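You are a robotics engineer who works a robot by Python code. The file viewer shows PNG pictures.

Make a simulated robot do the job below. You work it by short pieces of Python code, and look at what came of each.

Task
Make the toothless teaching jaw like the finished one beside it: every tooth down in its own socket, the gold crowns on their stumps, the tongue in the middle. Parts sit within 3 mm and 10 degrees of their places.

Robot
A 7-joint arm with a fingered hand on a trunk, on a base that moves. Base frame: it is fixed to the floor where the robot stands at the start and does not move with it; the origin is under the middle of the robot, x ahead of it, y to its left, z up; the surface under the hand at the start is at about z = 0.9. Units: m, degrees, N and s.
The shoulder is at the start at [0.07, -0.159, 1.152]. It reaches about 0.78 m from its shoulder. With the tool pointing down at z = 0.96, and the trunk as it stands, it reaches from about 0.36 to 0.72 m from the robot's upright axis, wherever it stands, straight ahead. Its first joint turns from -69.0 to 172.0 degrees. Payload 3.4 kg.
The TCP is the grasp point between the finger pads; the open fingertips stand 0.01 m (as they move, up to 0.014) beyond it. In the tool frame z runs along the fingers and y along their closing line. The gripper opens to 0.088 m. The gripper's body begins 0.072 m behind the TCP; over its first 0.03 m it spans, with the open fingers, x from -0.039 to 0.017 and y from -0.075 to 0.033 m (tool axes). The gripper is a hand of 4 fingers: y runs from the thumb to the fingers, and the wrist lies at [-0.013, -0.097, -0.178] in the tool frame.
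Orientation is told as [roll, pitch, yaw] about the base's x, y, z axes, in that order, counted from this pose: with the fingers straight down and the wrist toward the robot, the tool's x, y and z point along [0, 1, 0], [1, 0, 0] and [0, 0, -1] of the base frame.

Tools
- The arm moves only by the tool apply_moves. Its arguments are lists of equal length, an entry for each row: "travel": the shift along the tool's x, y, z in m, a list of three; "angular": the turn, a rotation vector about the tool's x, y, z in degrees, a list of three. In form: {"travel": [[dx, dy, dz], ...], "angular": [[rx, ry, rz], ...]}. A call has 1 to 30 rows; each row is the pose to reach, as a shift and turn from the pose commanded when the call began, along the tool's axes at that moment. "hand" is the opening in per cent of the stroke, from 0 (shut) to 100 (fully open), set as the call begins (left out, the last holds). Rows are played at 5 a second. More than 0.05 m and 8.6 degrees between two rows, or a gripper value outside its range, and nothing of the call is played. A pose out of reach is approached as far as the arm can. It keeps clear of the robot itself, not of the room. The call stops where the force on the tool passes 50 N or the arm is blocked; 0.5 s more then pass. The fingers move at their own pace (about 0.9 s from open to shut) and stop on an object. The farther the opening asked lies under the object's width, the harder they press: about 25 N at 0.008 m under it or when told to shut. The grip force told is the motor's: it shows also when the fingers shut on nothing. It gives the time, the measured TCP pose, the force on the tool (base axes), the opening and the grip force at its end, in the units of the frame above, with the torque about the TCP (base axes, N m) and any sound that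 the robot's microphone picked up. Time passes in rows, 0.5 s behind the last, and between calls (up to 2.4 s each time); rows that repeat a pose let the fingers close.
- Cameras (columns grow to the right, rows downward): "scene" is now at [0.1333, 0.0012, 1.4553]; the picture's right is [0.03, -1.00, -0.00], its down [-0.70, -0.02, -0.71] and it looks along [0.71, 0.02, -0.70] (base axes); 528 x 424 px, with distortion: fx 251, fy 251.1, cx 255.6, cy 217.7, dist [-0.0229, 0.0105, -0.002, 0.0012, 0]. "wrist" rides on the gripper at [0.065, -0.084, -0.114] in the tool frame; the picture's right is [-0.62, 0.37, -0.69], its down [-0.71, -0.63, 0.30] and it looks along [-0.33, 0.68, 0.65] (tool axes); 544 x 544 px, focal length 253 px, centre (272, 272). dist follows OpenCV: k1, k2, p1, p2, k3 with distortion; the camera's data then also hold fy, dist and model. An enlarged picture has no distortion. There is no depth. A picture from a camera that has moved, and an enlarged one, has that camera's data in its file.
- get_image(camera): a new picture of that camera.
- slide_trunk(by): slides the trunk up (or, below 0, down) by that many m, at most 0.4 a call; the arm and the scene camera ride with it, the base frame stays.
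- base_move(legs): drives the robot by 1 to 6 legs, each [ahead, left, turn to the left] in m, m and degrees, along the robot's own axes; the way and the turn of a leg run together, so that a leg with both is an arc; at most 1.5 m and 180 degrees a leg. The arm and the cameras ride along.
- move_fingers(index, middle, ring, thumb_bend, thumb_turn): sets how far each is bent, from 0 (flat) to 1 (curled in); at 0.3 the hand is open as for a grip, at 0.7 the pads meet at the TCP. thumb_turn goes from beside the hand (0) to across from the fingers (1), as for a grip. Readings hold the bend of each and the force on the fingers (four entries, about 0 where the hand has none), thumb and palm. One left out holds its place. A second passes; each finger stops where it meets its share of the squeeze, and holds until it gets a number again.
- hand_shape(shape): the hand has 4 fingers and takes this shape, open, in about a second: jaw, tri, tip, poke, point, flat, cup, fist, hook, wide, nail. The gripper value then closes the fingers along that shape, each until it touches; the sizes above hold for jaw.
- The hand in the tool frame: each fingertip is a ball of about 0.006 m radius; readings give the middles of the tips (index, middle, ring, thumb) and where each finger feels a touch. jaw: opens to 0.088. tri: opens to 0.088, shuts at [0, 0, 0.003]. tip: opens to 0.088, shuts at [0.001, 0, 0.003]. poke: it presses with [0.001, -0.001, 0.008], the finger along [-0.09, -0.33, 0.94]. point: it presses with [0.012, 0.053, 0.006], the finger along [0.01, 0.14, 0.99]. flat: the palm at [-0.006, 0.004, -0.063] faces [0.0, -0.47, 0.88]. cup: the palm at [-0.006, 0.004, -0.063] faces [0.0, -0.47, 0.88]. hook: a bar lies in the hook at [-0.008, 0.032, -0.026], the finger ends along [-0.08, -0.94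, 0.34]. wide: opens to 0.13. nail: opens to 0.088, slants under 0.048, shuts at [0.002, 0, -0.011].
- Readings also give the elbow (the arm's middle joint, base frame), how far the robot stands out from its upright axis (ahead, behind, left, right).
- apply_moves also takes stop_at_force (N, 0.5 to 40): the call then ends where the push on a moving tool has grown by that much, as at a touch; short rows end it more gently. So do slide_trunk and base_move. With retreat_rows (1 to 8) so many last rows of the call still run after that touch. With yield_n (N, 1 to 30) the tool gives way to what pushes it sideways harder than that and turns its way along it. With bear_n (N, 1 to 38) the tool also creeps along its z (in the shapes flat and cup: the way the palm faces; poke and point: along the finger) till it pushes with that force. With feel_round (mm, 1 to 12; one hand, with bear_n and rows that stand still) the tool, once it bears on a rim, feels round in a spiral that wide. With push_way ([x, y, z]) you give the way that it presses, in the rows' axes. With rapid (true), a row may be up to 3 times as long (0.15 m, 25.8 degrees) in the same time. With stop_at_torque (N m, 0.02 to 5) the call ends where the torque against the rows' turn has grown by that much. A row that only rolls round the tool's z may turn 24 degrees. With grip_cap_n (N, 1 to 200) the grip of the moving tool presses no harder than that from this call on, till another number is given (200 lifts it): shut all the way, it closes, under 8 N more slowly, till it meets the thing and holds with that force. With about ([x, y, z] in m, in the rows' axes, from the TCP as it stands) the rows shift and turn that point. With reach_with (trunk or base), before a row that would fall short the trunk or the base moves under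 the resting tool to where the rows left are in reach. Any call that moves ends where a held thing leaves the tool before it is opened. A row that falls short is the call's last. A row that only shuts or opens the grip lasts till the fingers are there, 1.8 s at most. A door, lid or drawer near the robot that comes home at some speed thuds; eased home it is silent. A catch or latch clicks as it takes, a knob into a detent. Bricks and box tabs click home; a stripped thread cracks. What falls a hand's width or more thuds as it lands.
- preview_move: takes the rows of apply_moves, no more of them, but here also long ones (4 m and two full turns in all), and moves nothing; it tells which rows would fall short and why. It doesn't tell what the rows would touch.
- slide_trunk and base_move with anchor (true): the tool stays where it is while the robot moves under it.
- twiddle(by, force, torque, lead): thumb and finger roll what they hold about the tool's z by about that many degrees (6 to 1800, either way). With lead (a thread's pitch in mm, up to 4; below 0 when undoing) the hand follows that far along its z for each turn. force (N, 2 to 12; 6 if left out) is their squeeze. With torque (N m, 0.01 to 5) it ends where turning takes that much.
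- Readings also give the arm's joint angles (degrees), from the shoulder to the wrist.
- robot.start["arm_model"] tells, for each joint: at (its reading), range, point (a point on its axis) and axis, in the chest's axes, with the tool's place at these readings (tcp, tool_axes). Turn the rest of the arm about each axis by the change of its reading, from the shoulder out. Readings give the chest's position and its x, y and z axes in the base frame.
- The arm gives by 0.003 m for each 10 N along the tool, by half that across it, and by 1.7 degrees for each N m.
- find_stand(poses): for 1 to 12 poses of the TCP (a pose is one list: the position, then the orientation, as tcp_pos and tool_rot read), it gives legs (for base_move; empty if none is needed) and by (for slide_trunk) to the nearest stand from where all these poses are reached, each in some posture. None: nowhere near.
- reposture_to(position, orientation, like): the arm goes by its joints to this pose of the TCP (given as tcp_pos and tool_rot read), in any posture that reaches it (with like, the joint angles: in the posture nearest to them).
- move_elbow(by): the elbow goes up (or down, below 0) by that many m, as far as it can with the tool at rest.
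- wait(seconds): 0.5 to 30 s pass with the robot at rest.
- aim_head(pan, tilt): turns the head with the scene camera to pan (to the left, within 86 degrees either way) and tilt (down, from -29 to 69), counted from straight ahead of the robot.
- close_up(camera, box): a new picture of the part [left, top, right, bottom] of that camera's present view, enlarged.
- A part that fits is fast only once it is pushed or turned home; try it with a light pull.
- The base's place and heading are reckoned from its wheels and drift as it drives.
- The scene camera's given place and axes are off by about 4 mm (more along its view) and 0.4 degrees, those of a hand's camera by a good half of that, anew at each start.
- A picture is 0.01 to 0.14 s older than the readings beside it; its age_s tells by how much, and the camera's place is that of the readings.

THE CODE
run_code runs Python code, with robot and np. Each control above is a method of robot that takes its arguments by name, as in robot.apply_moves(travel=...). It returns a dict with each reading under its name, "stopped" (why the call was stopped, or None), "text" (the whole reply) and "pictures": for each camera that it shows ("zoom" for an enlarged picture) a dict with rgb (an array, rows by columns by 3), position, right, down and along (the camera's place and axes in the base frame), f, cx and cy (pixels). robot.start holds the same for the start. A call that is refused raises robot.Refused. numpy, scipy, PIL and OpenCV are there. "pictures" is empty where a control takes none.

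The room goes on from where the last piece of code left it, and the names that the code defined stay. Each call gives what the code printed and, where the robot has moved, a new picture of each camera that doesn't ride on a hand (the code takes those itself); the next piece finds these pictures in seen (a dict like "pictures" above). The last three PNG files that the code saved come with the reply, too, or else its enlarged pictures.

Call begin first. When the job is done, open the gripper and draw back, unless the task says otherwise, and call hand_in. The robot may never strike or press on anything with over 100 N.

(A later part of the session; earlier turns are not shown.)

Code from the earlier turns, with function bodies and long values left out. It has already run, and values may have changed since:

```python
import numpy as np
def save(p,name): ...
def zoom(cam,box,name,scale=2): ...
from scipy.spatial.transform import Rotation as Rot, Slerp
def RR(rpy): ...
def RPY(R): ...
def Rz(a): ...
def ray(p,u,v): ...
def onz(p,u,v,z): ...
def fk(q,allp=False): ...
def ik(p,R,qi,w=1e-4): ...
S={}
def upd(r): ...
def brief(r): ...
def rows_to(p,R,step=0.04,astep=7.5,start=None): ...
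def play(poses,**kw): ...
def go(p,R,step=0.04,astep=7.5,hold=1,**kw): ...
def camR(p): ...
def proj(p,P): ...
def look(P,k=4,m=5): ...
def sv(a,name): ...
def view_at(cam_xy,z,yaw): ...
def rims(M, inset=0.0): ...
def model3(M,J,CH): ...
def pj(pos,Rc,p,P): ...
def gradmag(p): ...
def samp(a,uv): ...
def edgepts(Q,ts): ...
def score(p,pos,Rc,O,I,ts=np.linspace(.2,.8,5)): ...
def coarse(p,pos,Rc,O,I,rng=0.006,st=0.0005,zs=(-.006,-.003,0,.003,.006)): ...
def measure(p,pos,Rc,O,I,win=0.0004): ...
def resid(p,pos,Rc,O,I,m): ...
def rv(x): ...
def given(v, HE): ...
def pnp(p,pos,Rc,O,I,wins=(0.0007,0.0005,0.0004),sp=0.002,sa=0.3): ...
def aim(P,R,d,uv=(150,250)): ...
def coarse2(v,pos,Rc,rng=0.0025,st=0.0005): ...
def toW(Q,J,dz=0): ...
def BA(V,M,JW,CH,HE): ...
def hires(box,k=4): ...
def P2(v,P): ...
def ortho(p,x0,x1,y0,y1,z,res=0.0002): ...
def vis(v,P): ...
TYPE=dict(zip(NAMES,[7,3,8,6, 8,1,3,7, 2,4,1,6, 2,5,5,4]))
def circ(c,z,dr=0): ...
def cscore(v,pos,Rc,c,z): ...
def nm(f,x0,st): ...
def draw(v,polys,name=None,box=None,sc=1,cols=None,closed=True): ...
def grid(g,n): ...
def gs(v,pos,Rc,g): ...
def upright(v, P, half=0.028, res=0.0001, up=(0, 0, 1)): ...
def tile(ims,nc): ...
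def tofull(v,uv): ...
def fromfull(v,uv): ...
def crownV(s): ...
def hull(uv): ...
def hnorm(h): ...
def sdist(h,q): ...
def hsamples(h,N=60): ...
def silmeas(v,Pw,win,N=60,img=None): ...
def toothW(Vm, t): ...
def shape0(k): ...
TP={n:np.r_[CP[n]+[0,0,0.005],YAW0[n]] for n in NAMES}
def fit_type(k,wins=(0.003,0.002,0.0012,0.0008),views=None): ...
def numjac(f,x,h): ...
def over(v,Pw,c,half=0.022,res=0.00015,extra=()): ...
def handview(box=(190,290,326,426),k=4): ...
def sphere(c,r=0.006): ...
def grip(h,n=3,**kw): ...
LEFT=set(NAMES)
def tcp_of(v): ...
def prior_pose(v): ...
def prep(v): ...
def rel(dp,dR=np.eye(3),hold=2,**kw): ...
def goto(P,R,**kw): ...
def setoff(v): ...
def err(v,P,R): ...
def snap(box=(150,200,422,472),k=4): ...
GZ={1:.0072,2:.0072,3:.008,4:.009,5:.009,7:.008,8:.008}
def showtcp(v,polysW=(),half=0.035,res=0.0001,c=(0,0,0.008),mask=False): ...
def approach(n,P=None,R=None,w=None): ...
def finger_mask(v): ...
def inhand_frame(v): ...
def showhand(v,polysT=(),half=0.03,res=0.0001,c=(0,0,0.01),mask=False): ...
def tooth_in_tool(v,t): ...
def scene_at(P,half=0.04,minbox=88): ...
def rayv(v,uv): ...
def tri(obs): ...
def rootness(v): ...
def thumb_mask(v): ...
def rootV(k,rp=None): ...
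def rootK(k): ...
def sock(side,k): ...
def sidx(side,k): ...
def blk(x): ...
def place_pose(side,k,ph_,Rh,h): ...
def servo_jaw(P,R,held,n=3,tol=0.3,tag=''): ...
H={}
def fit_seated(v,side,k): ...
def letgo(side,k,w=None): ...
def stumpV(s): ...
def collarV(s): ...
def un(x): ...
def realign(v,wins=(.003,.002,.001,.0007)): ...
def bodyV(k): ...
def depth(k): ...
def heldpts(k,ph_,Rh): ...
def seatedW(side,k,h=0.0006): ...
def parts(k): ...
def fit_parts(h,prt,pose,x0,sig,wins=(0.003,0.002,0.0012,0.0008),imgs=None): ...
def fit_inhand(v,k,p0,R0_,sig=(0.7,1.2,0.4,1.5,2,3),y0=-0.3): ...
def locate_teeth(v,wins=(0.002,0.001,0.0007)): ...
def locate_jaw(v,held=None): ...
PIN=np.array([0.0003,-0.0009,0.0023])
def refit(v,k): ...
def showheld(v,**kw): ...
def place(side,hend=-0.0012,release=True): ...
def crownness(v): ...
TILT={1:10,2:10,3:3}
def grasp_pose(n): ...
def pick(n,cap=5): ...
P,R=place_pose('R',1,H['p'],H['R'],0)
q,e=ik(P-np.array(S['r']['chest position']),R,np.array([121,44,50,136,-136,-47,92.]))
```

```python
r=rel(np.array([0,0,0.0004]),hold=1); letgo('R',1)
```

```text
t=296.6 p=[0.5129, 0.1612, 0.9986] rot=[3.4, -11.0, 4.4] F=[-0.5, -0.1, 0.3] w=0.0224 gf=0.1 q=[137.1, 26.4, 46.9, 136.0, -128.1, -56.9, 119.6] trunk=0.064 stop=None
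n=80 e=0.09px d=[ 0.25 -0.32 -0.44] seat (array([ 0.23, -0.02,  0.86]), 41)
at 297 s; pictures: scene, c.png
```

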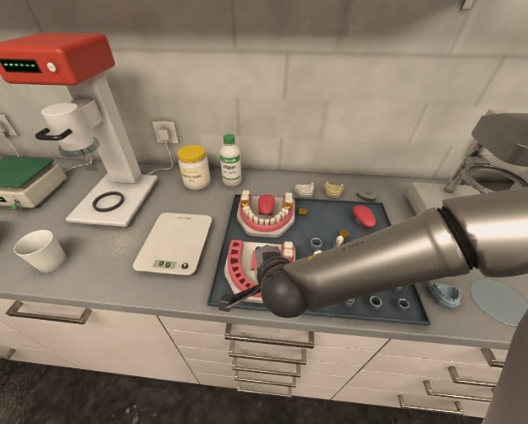

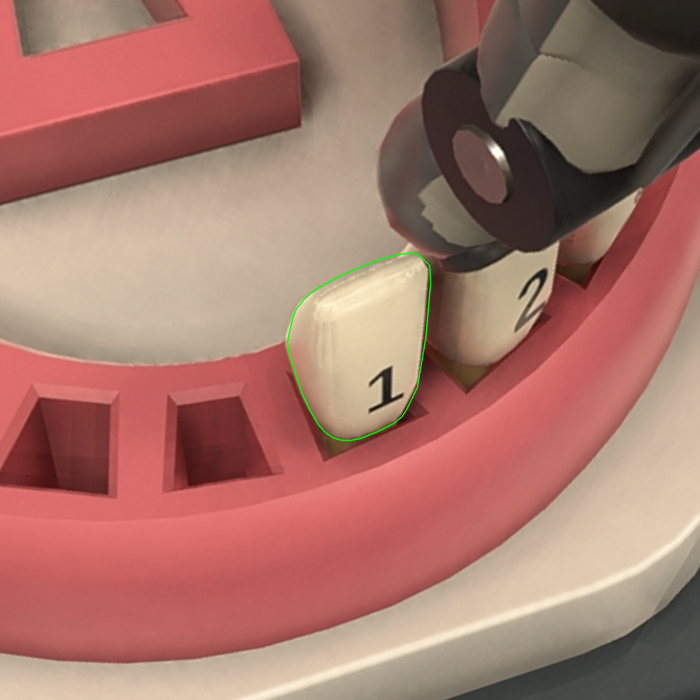

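```python
GZ[1]=0.0068; GZ[2]=0.0072
pick('C3',cap=4)
```

```text
hover n=259 e=0.12 d=[1.86 0.37 0.12] [ 3.4034  0.0472 -1.4989] [ 0.2588  0.0208 -0.0255]
at n=190 e=0.11 d=[ 1.21 -0.33  0.13] [-0.7859 -0.463   0.433 ] [-0.2381 -0.0479 -0.0396]
at n=195 e=0.12 d=[1.26 0.28 0.38] [ 0.0113  0.4433 -0.0581] [-0.2051  0.0327 -0.079 ]
at n=226 e=0.13 d=[ 0.9  -0.63  0.33] [ 0.1682 -0.1496 -0.265 ] [0.2937 0.0939 0.4232]
t=304.2 p=[0.5524, -0.1108, 0.9399] rot=[0.2, -10.3, 46.1] F=[0.3, 0.3, 0.2] w=0.0259 gf=0.0 q=[149.3, 40.2, -15.9, 105.8, -133.1, 33.6, 55.4] trunk=0.064 stop=None
grip 0.006 [4.6, 0.1, 0.1, 0.0, 4.1, 0.1] [[0.0006, 0.0041, 0.005], None, None, [0.0001, -0.0088, 0.0037]] [0.0019, 0.0079, 0.004] [-0.0004, -0.0131, 0.0029]
t=308.5 p=[0.5512, -0.1112, 0.9863] rot=[0.3, -10.3, 46.0] F=[-0.2, -0.7, 0.1] w=0.0059 gf=4.0 q=[156.0, 34.4, -19.8, 107.0, -134.2, 38.1, 61.5] trunk=0.064 stop=None
inhand d [ 0.6  -2.    0.41 -2.75 -2.63 -1.13] sd [0.24 0.31 0.46 0.38 0.45 1.62] n [37, 50] e 0.09
at 309 s; pictures: scene, a.png
```

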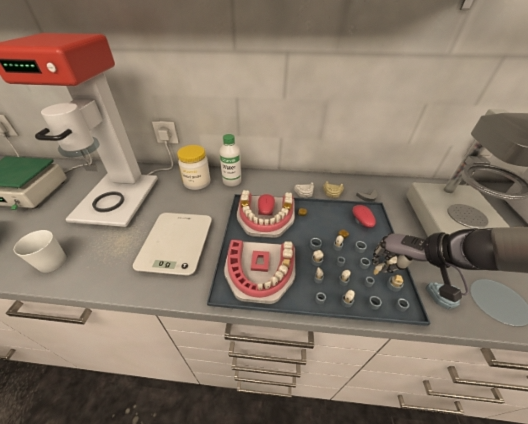

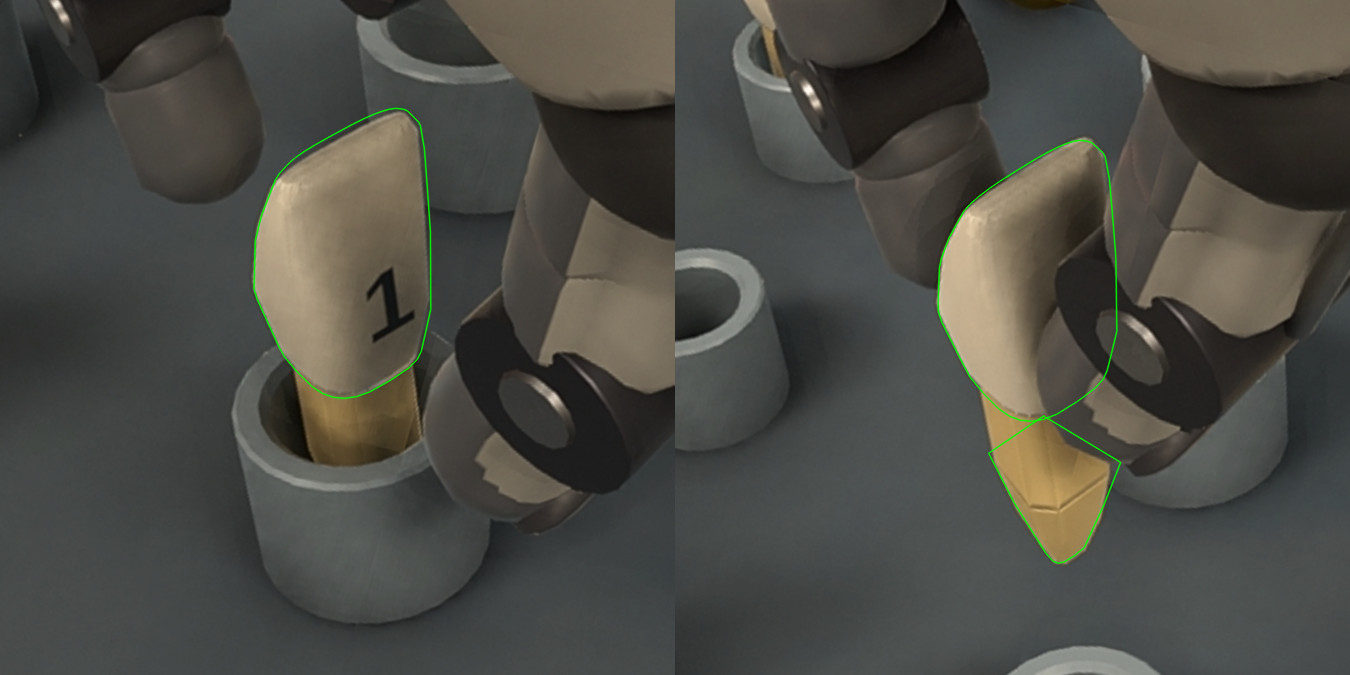

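```python
def preview(poses):
    tr=[(S['cR'].T@(p-S['cp'])).tolist() for p,R in poses]; an=[np.degrees(Rot.from_matrix(S['cR'].T@R).as_rotvec()).tolist() for p,R in poses]
    return robot.preview_move(travel=tr,angular=an)['text']
P,R=place_pose('L',1,H['p'],H['R'],0); print(RPY(R))
print(preview([(np.r_[S['cp'][:2],1.03],S['cR']),(np.r_[P[:2],1.03],R),(P,R)]))
```

```text
[  2.7291  -7.4216 -14.2415]
every row is in reach
fingertips at the last pose, as now bent (base frame): [[0.524, 0.171, 0.952], [0.506, 0.165, 1.0], [0.499, 0.152, 1.006], [0.504, 0.175, 0.95]]
at 309 s; pictures: scene
```

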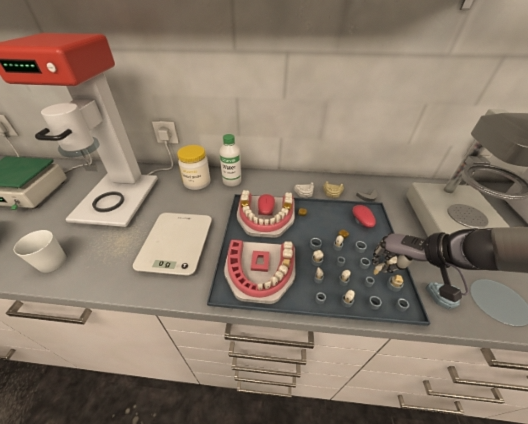

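```python
def place(side,hend=-0.0012,release=True,ok=2.5):
    k=H['k']; pp=lambda h:place_pose(side,k,H['p'],H['R'],h)
    P,R=pp(0.030)
    r=goto([*S['p'][:2],1.03],S['R'],hold=0)
    r=goto([P[0],P[1],1.03],R,hold=0)
    if r['stopped']: print('STOP',r['text']); return False
    r=goto(P+[0,0,.016],R,step=.015,hold=3); print(brief(r))
    if r['stopped'] or np.linalg.norm(S['p']-P-[0,0,.016])>.007: print('STOP',r['text']); return False
    v=servo_jaw(P+[0,0,.016],R,H['held'],n=1,tag='high'); refit(v,k)
    if not H['fitok']: sv(showheld(v),'b.png'); print('CHECK HOLD'); return False
    return insert(side,hend,release,ok)
def insert(side,hend=-0.0012,release=True,ok=2.5):
    k=H['k']; pp=lambda h:place_pose(side,k,H['p'],H['R'],h)
    P,R=pp(0.026)
    r=goto(P,R,step=.006,hold=2,stop_at_force=3)
    if r['stopped']: print('STOP',r['text']); return False
    v=servo_jaw(P,R,H['held'],tag='h26',tol=.5,n=2); refit(v,k); ims=[showheld(v,half=.03,res=.00012)]
    P,R=pp(0.0145)
    r=goto(P,R,step=.003,hold=2,stop_at_force=3)
    v=servo_jaw(P,R,H['held'],n=1 if r['stopped'] else 2,tag='h14',tol=.5); ims.append(showheld(v,half=.03,res=.00012))
    sv(tile(ims,2),'b.png')
    if r['stopped']: print('STOP',r['text']); return False
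    P,R=pp(hend)
    r=goto(P,R,step=.0015,hold=2,stop_at_force=2.5); print(brief(r)[:110],r['stopped'] and r['stopped'][:20],r['finger forces'])
    v=locate_jaw(hires((0,136,408,544)),H['held']); P0,_=pp(0); e,a=err(v,P0,R); print('end',v['info'],e.round(2),a.round(2)); setoff(v)
    ims.append(showheld(v,half=.03,res=.00012)); sv(tile(ims,3),'b.png')
    if e[2]>ok: print('NOT DOWN'); return False
    if release:
        if k<3: rel(np.array([0,0,0.0004]),hold=1)
        letgo(side,k)
    return True
def refit(v,k):
    vv=dict(v); vv.pop('cn',None); crownness(vv); h=inhand_frame(vv); h['ok']=thumb_mask(vv); c=np.array([0,0,0.002]); p0,R0_=H['p'],H['R']
    def pose(x):
        dR=rv(np.radians(x[3:])); return c+dR@(p0-c)+x[:3]/1000,dR@R0_
    x,sd,e,n=fit_parts(h,parts(k),pose,np.zeros(6),(0.7,0.7,0.25,1.0,1.5,2),wins=(.0018,.0012,.0008),imgs=dict(cn=vv['cn'],rn=rootness(vv)))
    print('refit d',x.round(2),'n',n,'e',round(e,2)); H['fitok']=e<0.2 and sum(n)>35
    if H['fitok']:
        H['p'],H['R']=pose(x); H['held']=heldpts(k,H['p'],H['R'])
print(place('L',ok=3.5))
```

```text
t=313.4 p=[0.5299, 0.042, 1.0012] rot=[2.0, -9.2, 13.2] F=[0.5, 0.4, 0.0] w=0.0067 gf=3.9 q=[162.3, -6.2, -3.6, 136.8, -41.2, 26.3, 34.2] trunk=0.064 stop=None
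STOP t: 313.4
tcp_pos: [0.5299, 0.042, 1.0012]
tool_rot: [2.0, -9.2, 13.2]
wrist_force: [0.5, 0.4, 0.0]
mean force: [0.17, -0.27, -0.14]
moment: [-0.01, 0.0, 0.02]
grip_width: 0.0067
grip_force: 3.9
shape: tip
bend: [0.66, 0.98, 1.0, 0.64, 1.0]
finger forces: [3.6, 0.1, 0.1, 0.0, 3.8, 0.0]
fingertips: [[0.0019, 0.0079, 0.004], [-0.007, -0.0015, -0.0454], [-0.0217, -0.0045, -0.0528], [-0.0005, -0.0128, 0.0019]]
touch: [[0.0008, 0.0044, 0.005], -, -, [-0.0002, -0.0079, 0.0044]]
joint angles: [162.3, -6.2, -3.6, 136.8, -41.2, 26.3, 34.2]
elbow: [0.2591, 0.0301, 1.4094]
joints allow a turn about the tool's z of: [20.0, -170.0]
trunk travel left (down, up): [-0.776, 0.064]
robot x, y, heading: [0.0786, 0.1604, 0.0]
stands out: [0.481, 0.248, 0.257, 0.256]
chest position: [0.081, 0.161, 1.1524]
chest axes: [[1.0, 0.0003, -0.0002], [-0.0003, 1.0, 0.0008], [0.0002, -0.0008, 1.0]]
head pan, tilt: [1.6, 44.5]
False
at 313 s; pictures: scene
```

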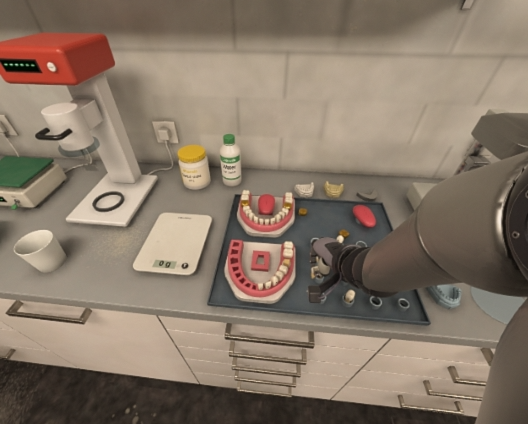

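```python
def play(poses,**kw):
    r=None
    while poses:
        ch,poses=poses[:30],poses[30:]
        tr=[(S['cR'].T@(p-S['cp'])).tolist() for p,R in ch]
        an=[np.degrees(Rot.from_matrix(S['cR'].T@R).as_rotvec()).tolist() for p,R in ch]
        r=upd(robot.apply_moves(travel=tr,angular=an,**kw))
        if r['stopped'] or 'bear_n' in kw:
            S['cp']=S['p'].copy(); S['cR']=S['R'].copy(); S['off']=np.zeros(3); S['offR']=np.eye(3); break
        S['cp'],S['cR']=ch[-1][0].copy(),ch[-1][1].copy()
        da=np.degrees(np.linalg.norm(Rot.from_matrix(S['R']@S['cR'].T).as_rotvec()))
        if np.linalg.norm(S['p']-S['cp'])>0.009 or da>4:
            print(r['text']); resync(); raise RuntimeError('fell short')
    return r
def resync():
    S['cp']=S['p'].copy(); S['cR']=S['R'].copy(); S['off']=np.zeros(3); S['offR']=np.eye(3)
resync()
r=goto([0.55,0.04,1.12],S['R'],hold=1); print(brief(r))
try:
    r=upd(robot.reposture_to(position=[0.56,0.04,1.12],orientation=[2,-5,10],like=[145,50,45,122,-95,-60,62])); resync(); print(r['text'])
except robot.Refused as e: print('refused',e)
v=snap(); sv(showheld(v),'a.png')
```

```text
t=316.6 p=[0.5521, 0.0407, 1.1205] rot=[2.0, -9.1, 13.2] F=[-0.2, 0.9, -0.5] w=0.0063 gf=4.0 q=[157.9, 56.2, 40.1, 125.9, 87.9, 48.1, -125.1] trunk=0.064 stop=None
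refused it found no way there; nothing moved
at 317 s; pictures: scene, a.png
```

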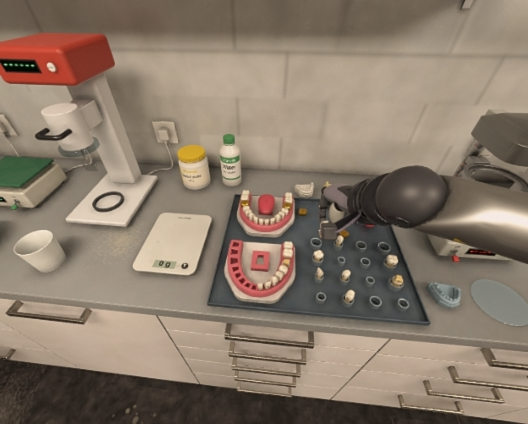

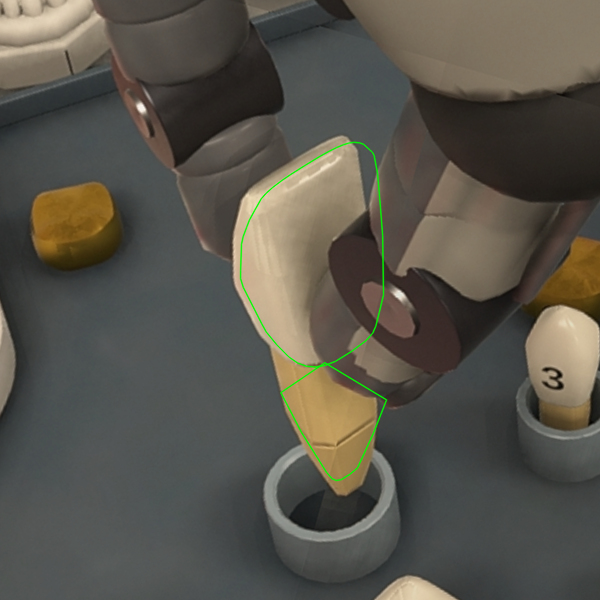

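```python
k=1
r=goto([0.56,0.05,1.04],S['R'],hold=2); print(brief(r),r['touch'])
v=snap()
for i in range(2): H['p'],H['R']=fit_inhand(v,k,H['p'],H['R'],sig=(.7,1.2,.5,5,3,3),y0=0)
H['held']=heldpts(k,H['p'],H['R']); print(np.degrees(Rot.from_matrix(H['R']@H['Rt'].T).as_rotvec()))
sv(showheld(v,res=.00008,half=.027),'a.png')
P,R=place_pose('L',1,H['p'],H['R'],0); print(RPY(R))
print(preview(rows_to(np.r_[P[:2],1.03],R)+[(P,R)]))
```

```text
t=317.9 p=[0.5616, 0.0507, 1.0392] rot=[2.0, -9.1, 13.2] F=[0.5, 0.3, -0.3] w=0.0063 gf=4.1 q=[143.4, 55.4, 40.0, 128.9, 66.1, 43.7, -109.7] trunk=0.064 stop=None [[0.0003, 0.0042, 0.0048], None, None, [0.0009, -0.0087, 0.004]]
inhand d [0.93 0.19 0.31 4.46 0.02 1.34] sd [0.23 0.31 0.46 0.38 0.4  1.41] n [42, 57] e 0.12
inhand d [-0.04  0.06  0.12  0.05 -0.01  0.07] sd [0.23 0.31 0.46 0.37 0.42 1.37] n [43, 57] e 0.11
[ 1.7895 -2.6103  0.174 ]
[  2.512  -11.9932 -13.0236]
every row is in reach
fingertips at the last pose, as now bent (base frame): [[0.524, 0.172, 0.954], [0.503, 0.167, 1.001], [0.495, 0.154, 1.006], [0.505, 0.176, 0.952]]
at 318 s; pictures: scene, a.png
```

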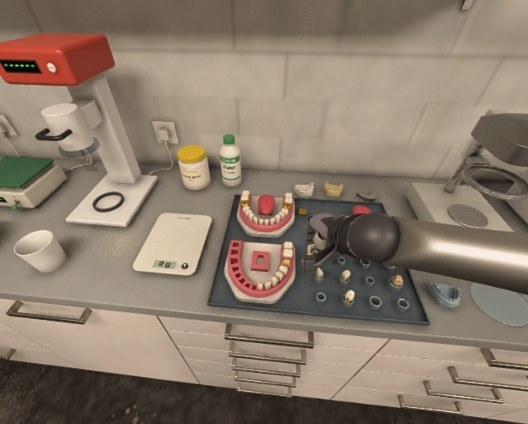

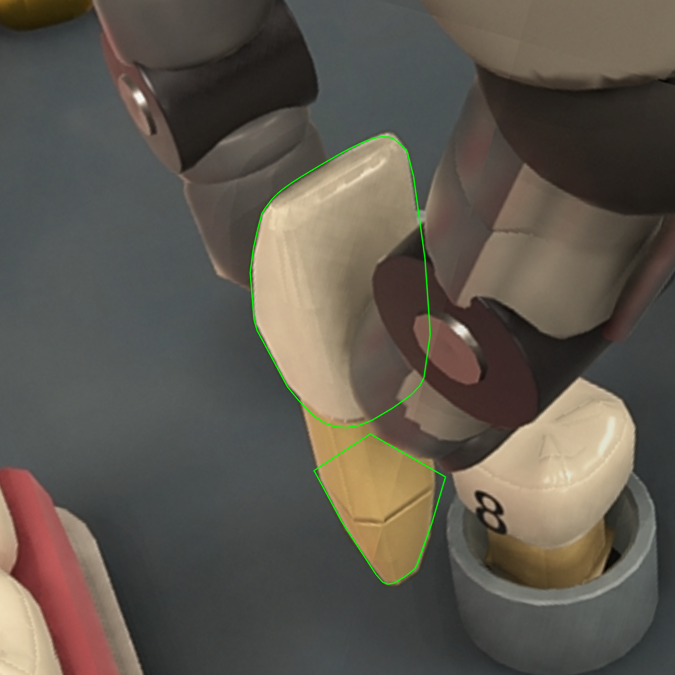

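```python
print(place('L',ok=3.5))
```

```text
t=321.1 p=[0.5159, 0.1733, 1.0023] rot=[2.4, -12.2, -12.8] F=[0.5, -0.1, -0.4] w=0.006 gf=4.4 q=[131.1, 17.5, 56.1, 129.9, 63.4, 75.2, -50.7] trunk=0.064 stop=None
high n=87 e=0.06px d=[-0.13 -0.04 -0.01] [0.95 0.59 0.28] [-0.07 -0.16  0.14]
refit d [-0.07 -0.12  0.03  0.29 -0.21 -0.47] n [26, 51] e 0.1
h26 n=81 e=0.10px d=[-0.26 -0.13  0.11] [ 0.52 -0.61  0.32] [-0.33  0.25  0.01]
h26 n=80 e=0.09px d=[-0.05  0.39 -0.32] [-0.01 -0.39 -0.41] [ 0.35  0.3  -0.46]
refit d [-0.02  0.36  0.02 -0.71 -0.83 -1.24] n [26, 41] e 0.14
h14 n=74 e=0.07px d=[-0.53  0.94 -0.16] [-0.12  1.34  0.21] [ 0.28 -0.27  0.1 ]
h14 n=74 e=0.08px d=[-0.38  0.59 -0.26] [ 0.07 -0.36  0.08] [-0.22 -0.27  0.19]
t=328.9 p=[0.5151, 0.1737, 0.958] rot=[3.7, -11.2, -14.6] F=[-0.7, 0.0, -0.3] w=0.0067 gf=3.8 q=[125.4, 14.3,  stopped in row 12: t [3.6, 0.1, 0.0, 0.0, 4.2, 0.0]
end n=71 e=0.08px d=[-0.15 -0.1  -0.72] [0.17 0.74 2.31] [-0.22  0.37  0.13]
t=333.0 p=[0.5149, 0.1731, 0.9989] rot=[3.7, -11.2, -14.6] F=[-0.2, 0.9, -0.2] w=0.02 gf=0.2 q=[131.0, 17.3, 55.7, 129.8, 64.1, 74.6, -48.9] trunk=0.064 stop=None
n=81 e=0.09px d=[-0.2   0.14  0.19] seat (array([1.62, 0.02, 0.1 ]), 37)
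True
at 333 s; pictures: scene, b.png, c.png
```

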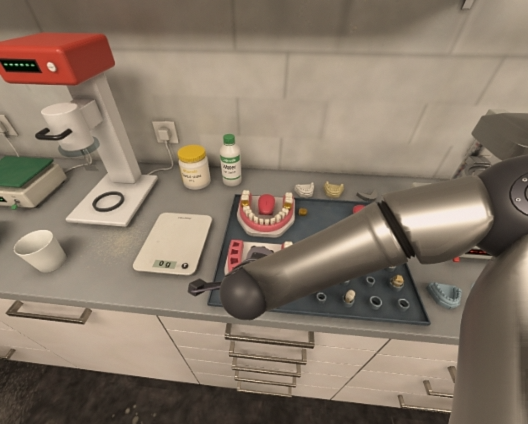

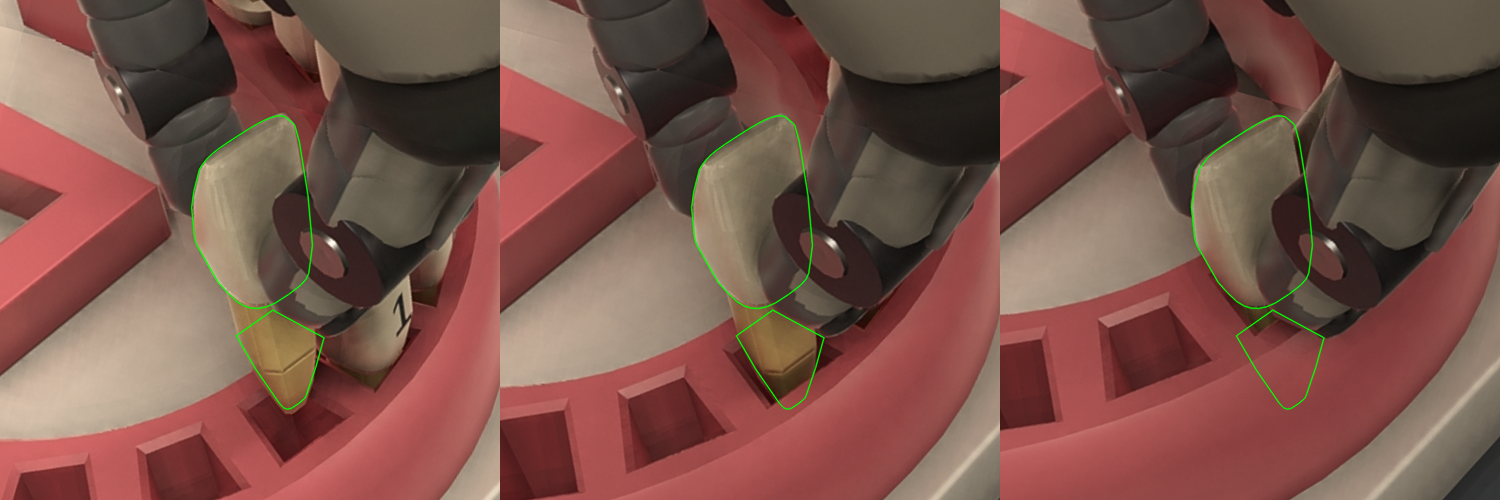

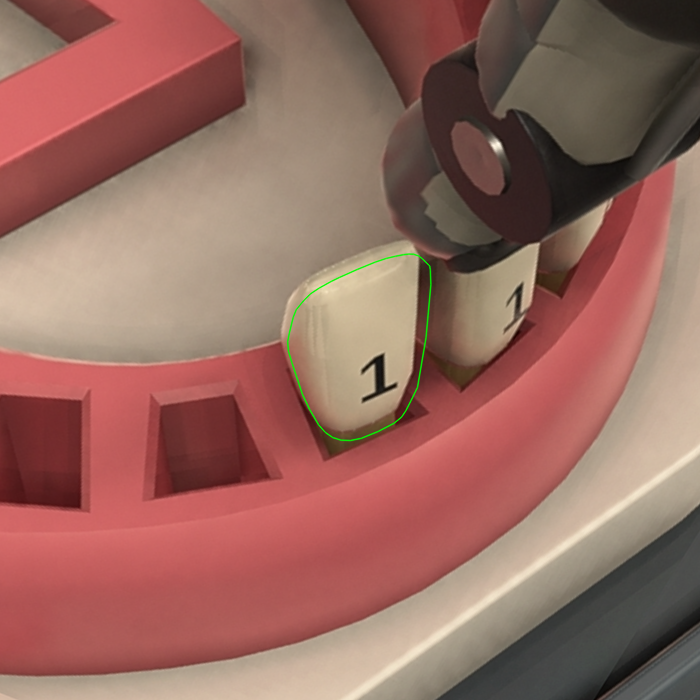

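```python
pick('C1',cap=4.5)
```

```text
hover n=126 e=0.11 d=[ 0.63 -0.18 -0.67] [ 1.2735 -3.2956 -1.3718] [-0.0206 -0.0978  0.0195]
at n=86 e=0.13 d=[ 0.69 -0.37 -0.09] [-0.1572  0.9325  1.183 ] [-0.1143 -0.1105  0.0725]
at n=85 e=0.18 d=[ 0.63 -0.56  0.12] [0.4658 0.3068 0.2946] [-0.1098 -0.0992  0.0441]
at n=84 e=0.13 d=[ 0.75 -0.47  0.4 ] [-1.2576  0.3385 -0.3183] [0.4113 0.4132 0.0858]
t=341.3 p=[0.56, 0.0145, 0.9395] rot=[-0.4, -9.4, -73.9] F=[0.5, -0.5, 0.6] w=0.023 gf=0.1 q=[120.6, 19.7, 43.4, 106.1, 86.2, 90.5, -30.7] trunk=0.064 stop=None
grip 0.0078 [4.7, 0.1, 0.0, 0.1, 4.2, 0.0] [[0.001, 0.0073, 0.0047], None, None, [0.0001, -0.0083, 0.0038]] [-0.0002, 0.0098, 0.0036] [0.0, -0.012, 0.002]
t=345.6 p=[0.5604, 0.0136, 0.9852] rot=[-0.4, -9.3, -73.9] F=[-0.5, -0.5, -0.7] w=0.0077 gf=4.0 q=[126.4, 21.5, 45.5, 106.9, 89.7, 93.6, -35.1] trunk=0.064 stop=None
inhand d [ 0.37 -0.52  0.2   0.34 -1.4  -1.32] sd [0.23 0.32 0.46 0.38 0.42 1.42] n [29, 49] e 0.08
at 346 s; pictures: scene, a.png
```

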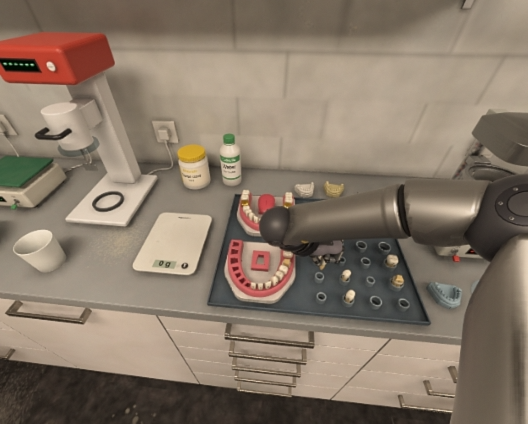

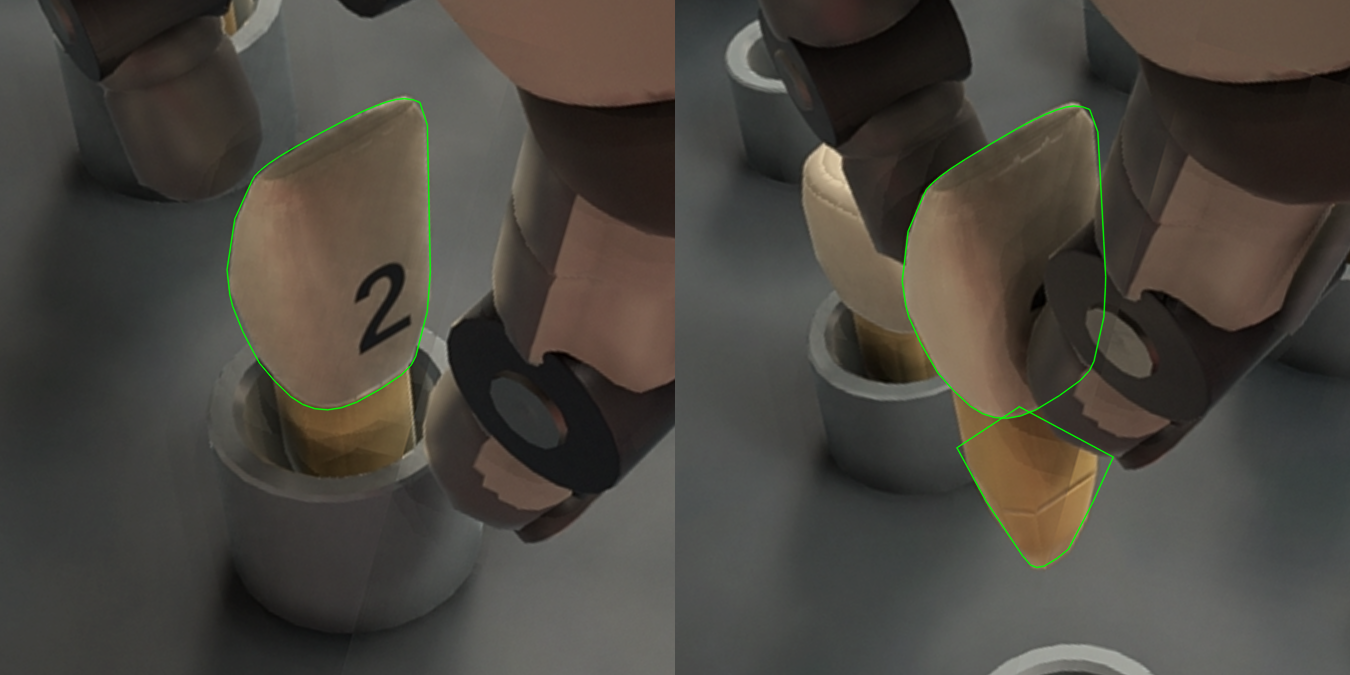

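```python
print(place('L',ok=3.5))
```

```text
t=349.5 p=[0.5186, 0.1897, 0.9999] rot=[1.3, -10.2, -33.1] F=[0.0, -0.2, -0.2] w=0.0077 gf=4.8 q=[128.6, 5.9, 59.6, 116.4, 81.1, 85.6, -42.2] trunk=0.064 stop=None
high n=76 e=0.08px d=[-0.88 -0.71  0.62] [-0.84  1.14 -0.41] [-0.   -0.28 -0.29]
refit d [ 0.21 -0.15  0.02  0.61  0.53 -0.25] n [25, 28] e 0.07
h26 n=67 e=0.07px d=[-0.04  0.48 -1.33] [0.15 0.43 0.55] [-0.22 -0.    0.02]
refit d [-0.05  0.41  0.   -1.72 -1.1  -0.3 ] n [22, 32] e 0.15
h14 n=63 e=0.08px d=[-0.33 -0.02 -0.24] [ 0.26 -0.33 -0.44] [ 0.14 -0.06  0.08]
t=355.4 p=[0.5193, 0.1885, 0.9567] rot=[1.9, -8.9, -33.4] F=[0.8, 0.0, 1.1] w=0.0074 gf=4.7 q=[123.8, 3.9, 55. stopped in row 12: t [4.9, 0.1, 0.0, 0.1, 4.3, 0.0]
end n=63 e=0.08px d=[-0.63 -0.23 -0.26] [-0.53  0.54  1.68] [ 0.16 -0.11  0.09]
t=359.4 p=[0.5184, 0.1888, 0.9969] rot=[1.9, -8.8, -33.4] F=[-1.0, -0.1, -0.1] w=0.0214 gf=0.1 q=[128.4, 6.6, 59.3, 116.7, 81.0, 84.3, -42.0] trunk=0.065 stop=None
n=67 e=0.06px d=[-0.38  0.5  -0.08] seat (array([ 0.07, -0.36,  0.79]), 39)
True
at 359 s; pictures: scene, b.png, c.png
```

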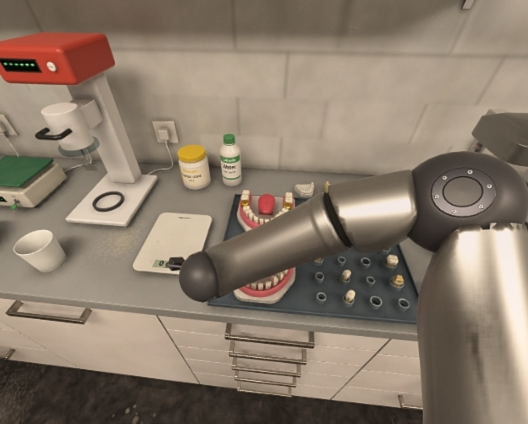

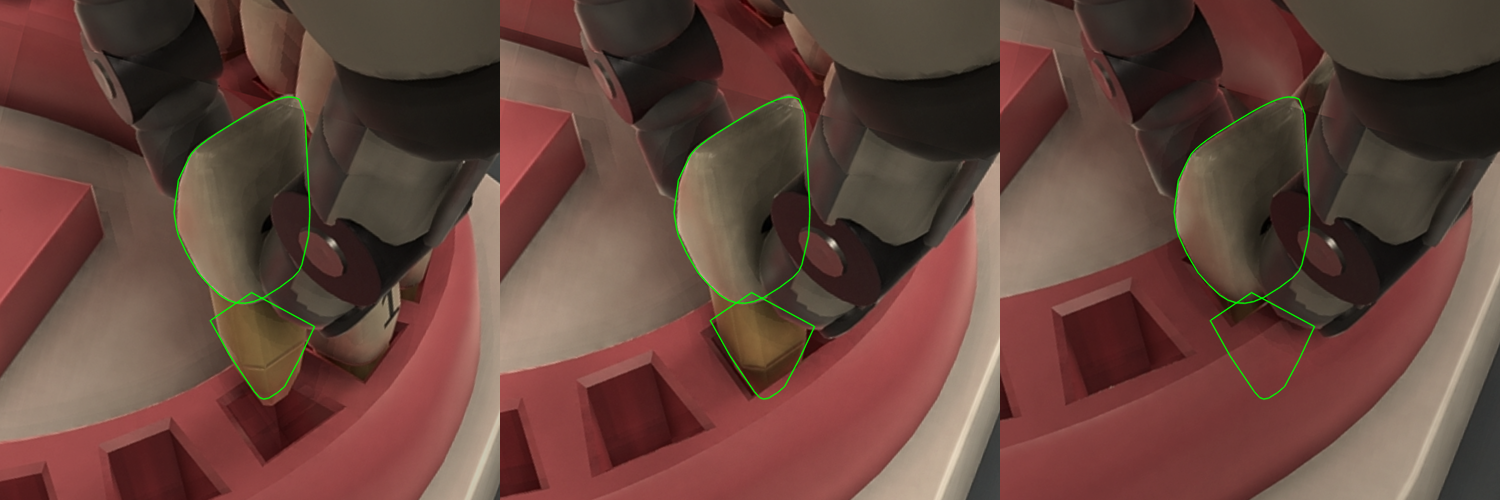

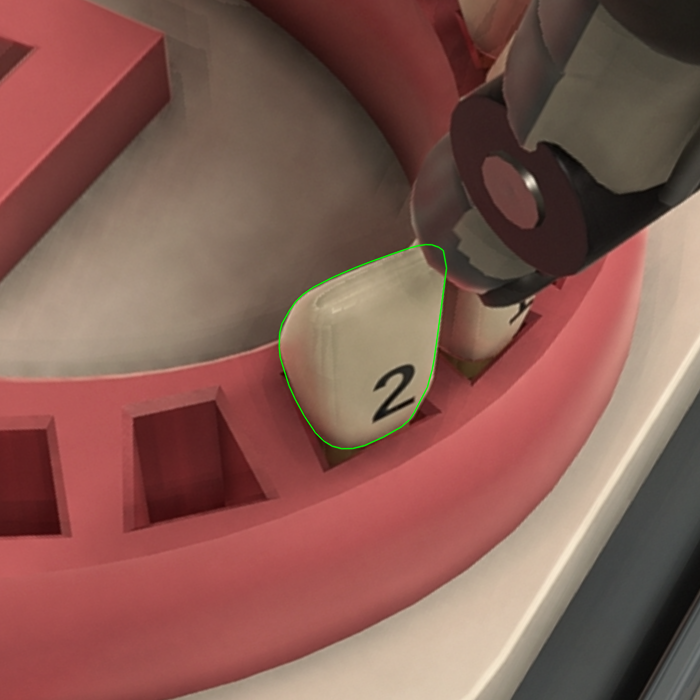

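```python
pick('A2',cap=5)
```

```text
hover n=98 e=0.07 d=[ 0.45  0.23 -0.3 ] [ 2.1783  0.0961 -0.1897] [ 0.0782 -0.0233  0.0741]
at n=71 e=0.09 d=[ 0.91  0.04 -0.22] [ 0.4453 -0.7466 -0.2863] [ 0.0389 -0.0508  0.0533]
at n=76 e=0.09 d=[ 0.48 -0.49  0.43] [-0.9057  0.2376  0.733 ] [ 0.0052 -0.1114  0.0827]
at n=68 e=0.10 d=[ 1.   -0.54  0.48] [-0.1276  0.0792 -0.442 ] [-0.0086 -0.058   0.0738]
t=366.9 p=[0.6676, -0.0575, 0.9404] rot=[0.0, -3.0, -49.4] F=[-0.6, -0.3, 0.1] w=0.0262 gf=0.1 q=[119.1, 32.4, 39.9, 91.3, 73.1, 66.6, -69.2] trunk=0.065 stop=None
grip 0.0097 [6.0, 0.1, 0.0, 0.1, 6.0, 0.1] [[0.0014, 0.0074, 0.0055], None, None, [0.0002, -0.0093, 0.0024]] [0.0014, 0.0124, 0.0039] [0.0001, -0.0158, 0.0033]
t=371.0 p=[0.6685, -0.0594, 0.985] rot=[0.1, -3.0, -49.4] F=[-0.1, -0.3, -0.8] w=0.0099 gf=5.4 q=[124.2, 33.5, 41.2, 91.8, 77.0, 69.6, -74.0] trunk=0.065 stop=None
inhand d [ 0.51 -0.53  0.23  0.44 -0.49 -0.2 ] sd [0.22 0.33 0.46 0.37 0.4  1.62] n [38, 44] e 0.08
at 371 s; pictures: scene, a.png
```

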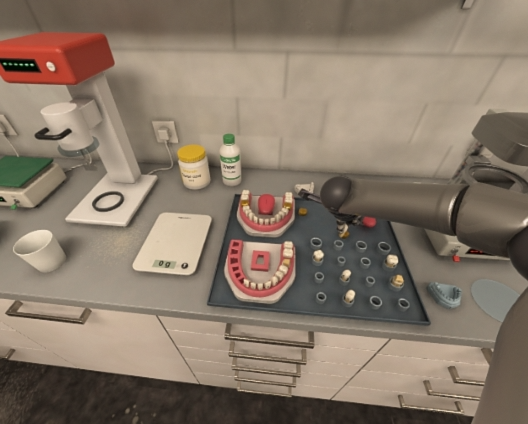

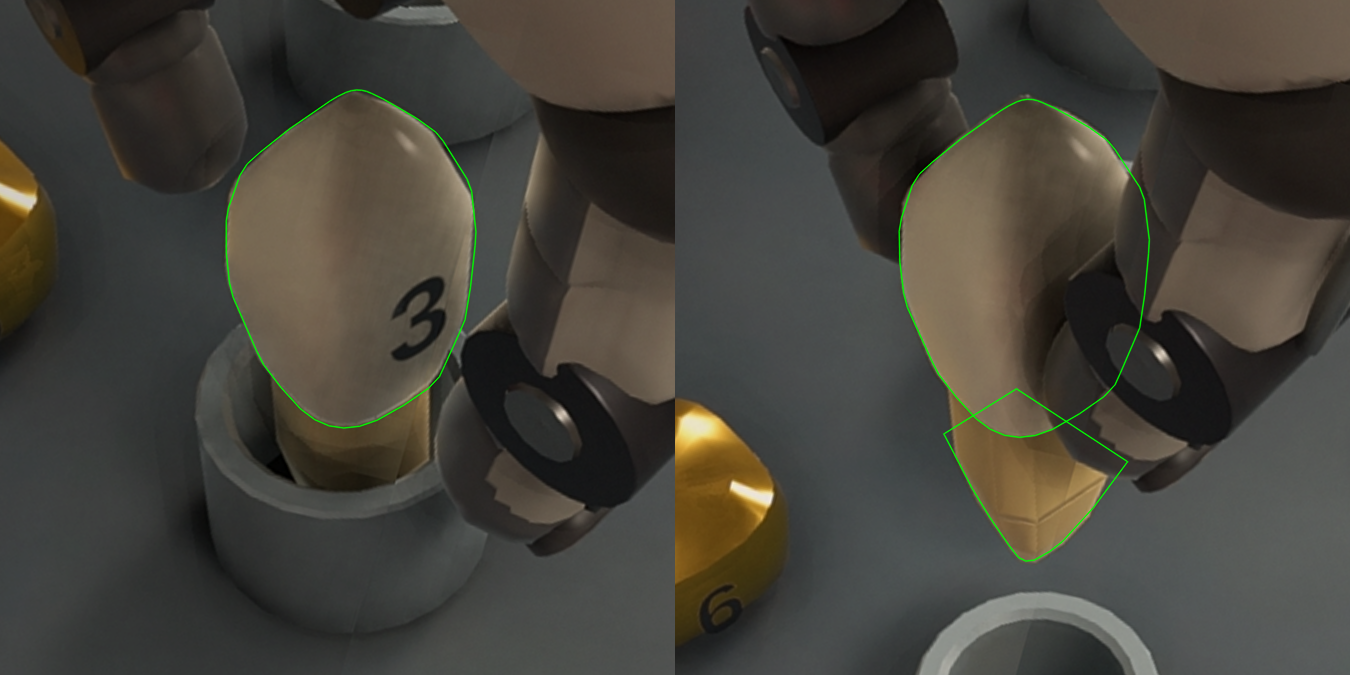

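```python
print(place('L'))
```

```text
t=375.3 p=[0.5307, 0.2003, 1.0038] rot=[-0.1, -3.7, -48.3] F=[0.3, -0.8, 0.3] w=0.0096 gf=4.8 q=[126.7, 1.3, 59.6, 102.0, 95.1, 88.1, -42.2] trunk=0.065 stop=None
high n=68 e=0.06px d=[-0.21  0.68 -0.94] [-1.   -0.73  0.35] [-0.15  0.37 -0.1 ]
refit d [ 0.12 -0.21  0.03  0.34  0.52  0.5 ] n [25, 32] e 0.09
h26 n=56 e=0.04px d=[ 0.29  0.26 -0.3 ] [-0.11  1.19  0.05] [-0.04 -0.33 -0.12]
h26 n=57 e=0.06px d=[-0.97  0.6   0.41] [ 0.28  0.   -0.65] [-0.14  0.22 -0.15]
refit d [-0.04  0.08  0.02 -0.31 -0.36 -0.77] n [22, 22] e 0.12
h14 n=55 e=0.07px d=[-0.09  0.36 -0.67] [-0.79  0.2  -0.04] [ 0.03 -0.01  0.06]
h14 n=56 e=0.05px d=[ 0.1   0.76 -0.76] [-0.06 -0.24  0.33] [ 0.05 -0.06  0.08]
t=383.1 p=[0.5328, 0.2019, 0.9579] rot=[0.2, -3.9, -48.5] F=[-0.5, 0.3, 1.2] w=0.0089 gf=5.2 q=[122.0, -1.3, 5 stopped in row 12: t [5.7, 0.0, 0.0, 0.0, 6.7, 0.0]
end n=52 e=0.09px d=[-1.09  0.58 -0.39] [0.7  0.33 1.52] [ 0.04 -0.01  0.04]
t=386.6 p=[0.5327, 0.2008, 0.9976] rot=[0.3, -3.8, -48.3] F=[0.1, -0.5, -0.3] w=0.0289 gf=0.0 q=[126.2, 1.0, 59.1, 102.0, 94.5, 87.5, -41.6] trunk=0.064 stop=None
n=55 e=0.06px d=[-0.67  0.69  0.51] seat (array([ 0.06, -0.09,  0.79]), 30)
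True
at 387 s; pictures: scene, b.png, c.png
```

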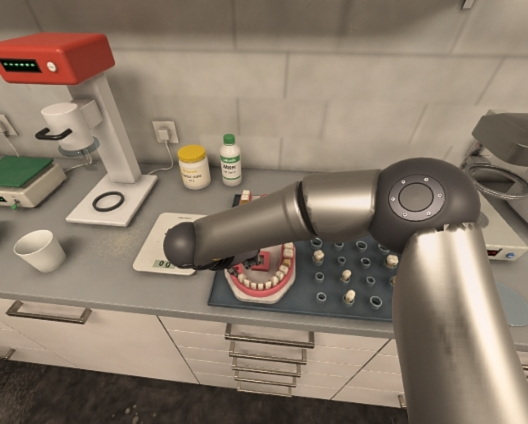

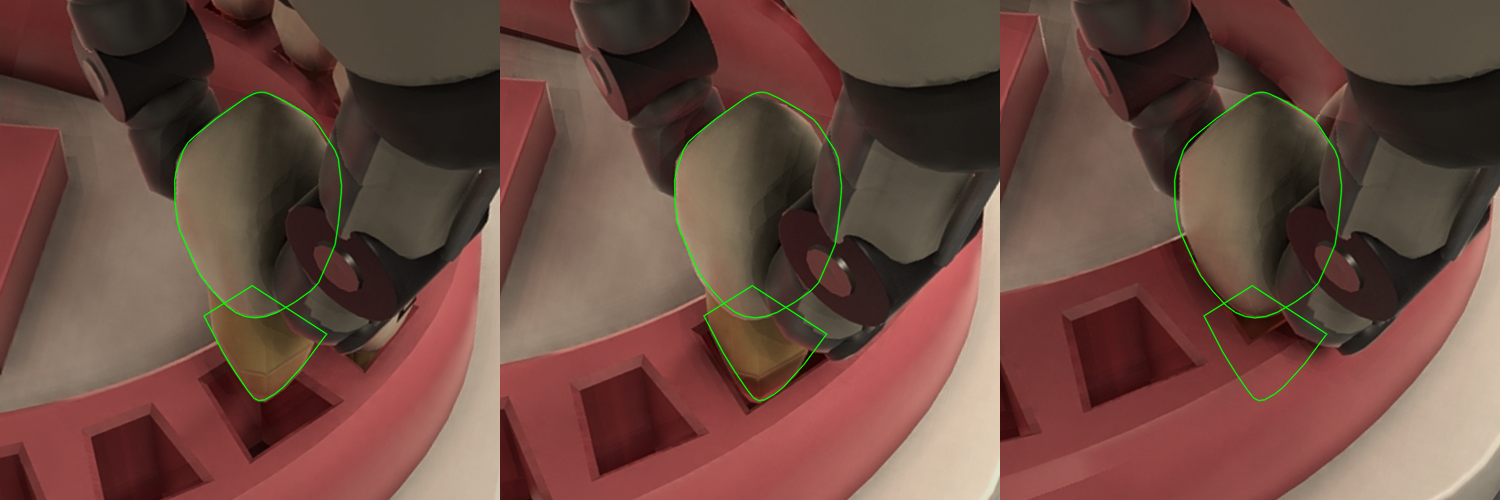

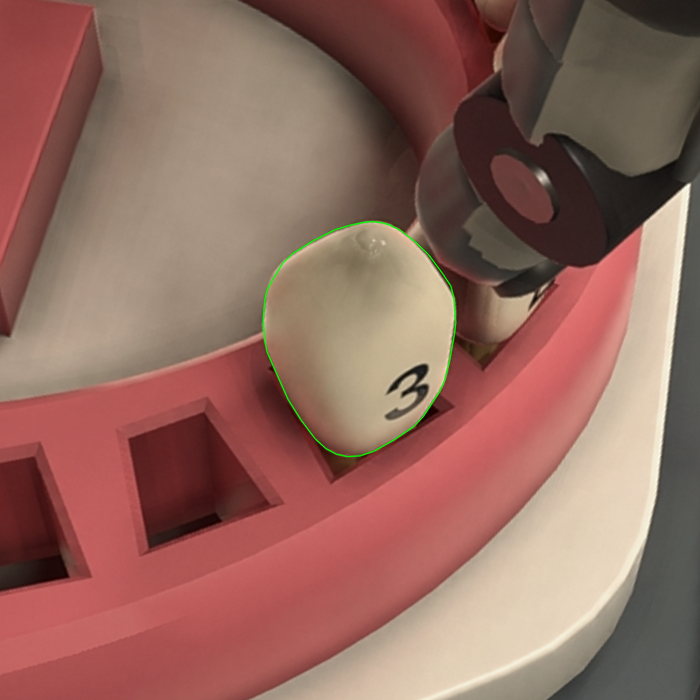

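```python
JOFF=np.array([-0.0003,0.0003,-0.0002])
pick('C2',cap=5)
```

```text
hover n=131 e=0.10 d=[ 1.14 -0.12  0.45] [ 0.4634 -3.7    -1.9747] [-0.0946  0.0112  0.0033]
at n=96 e=0.12 d=[ 0.43 -0.58  0.05] [1.0856 2.4645 1.4326] [-0.0319  0.0726  0.0097]
at n=101 e=0.12 d=[ 0.52 -0.29  0.23] [ 0.1037  0.2946 -0.3849] [-0.0653  0.0713 -0.0067]
at n=96 e=0.12 d=[ 0.21 -0.29  0.1 ] [-0.1654  0.1997  1.0655] [ 0.0506 -0.4333 -0.0262]
t=393.6 p=[0.5572, -0.0483, 0.9427] rot=[0.4, -0.2, -60.1] F=[-0.6, -0.1, 0.1] w=0.0312 gf=0.2 q=[129.6, 39.6, 36.1, 116.9, 75.0, 77.0, -48.5] trunk=0.064 stop=None
grip 0.0122 [4.9, 0.0, 0.0, 0.0, 4.7, 0.0] [[0.0013, 0.0075, 0.0043], None, None, [0.0002, -0.0094, 0.003]] [-0.0003, 0.0113, 0.0042] [0.0002, -0.0147, 0.0023]
t=397.9 p=[0.5574, -0.0492, 0.9873] rot=[0.4, -0.2, -60.1] F=[0.3, -0.4, -0.3] w=0.0122 gf=4.8 q=[135.8, 41.0, 37.7, 117.1, 80.1, 80.2, -53.9] trunk=0.064 stop=None
inhand d [ 0.46 -0.76  0.39 -1.62 -1.5  -0.49] sd [0.22 0.33 0.42 0.43 0.36 1.48] n [44, 44] e 0.08
at 398 s; pictures: scene, a.png
```

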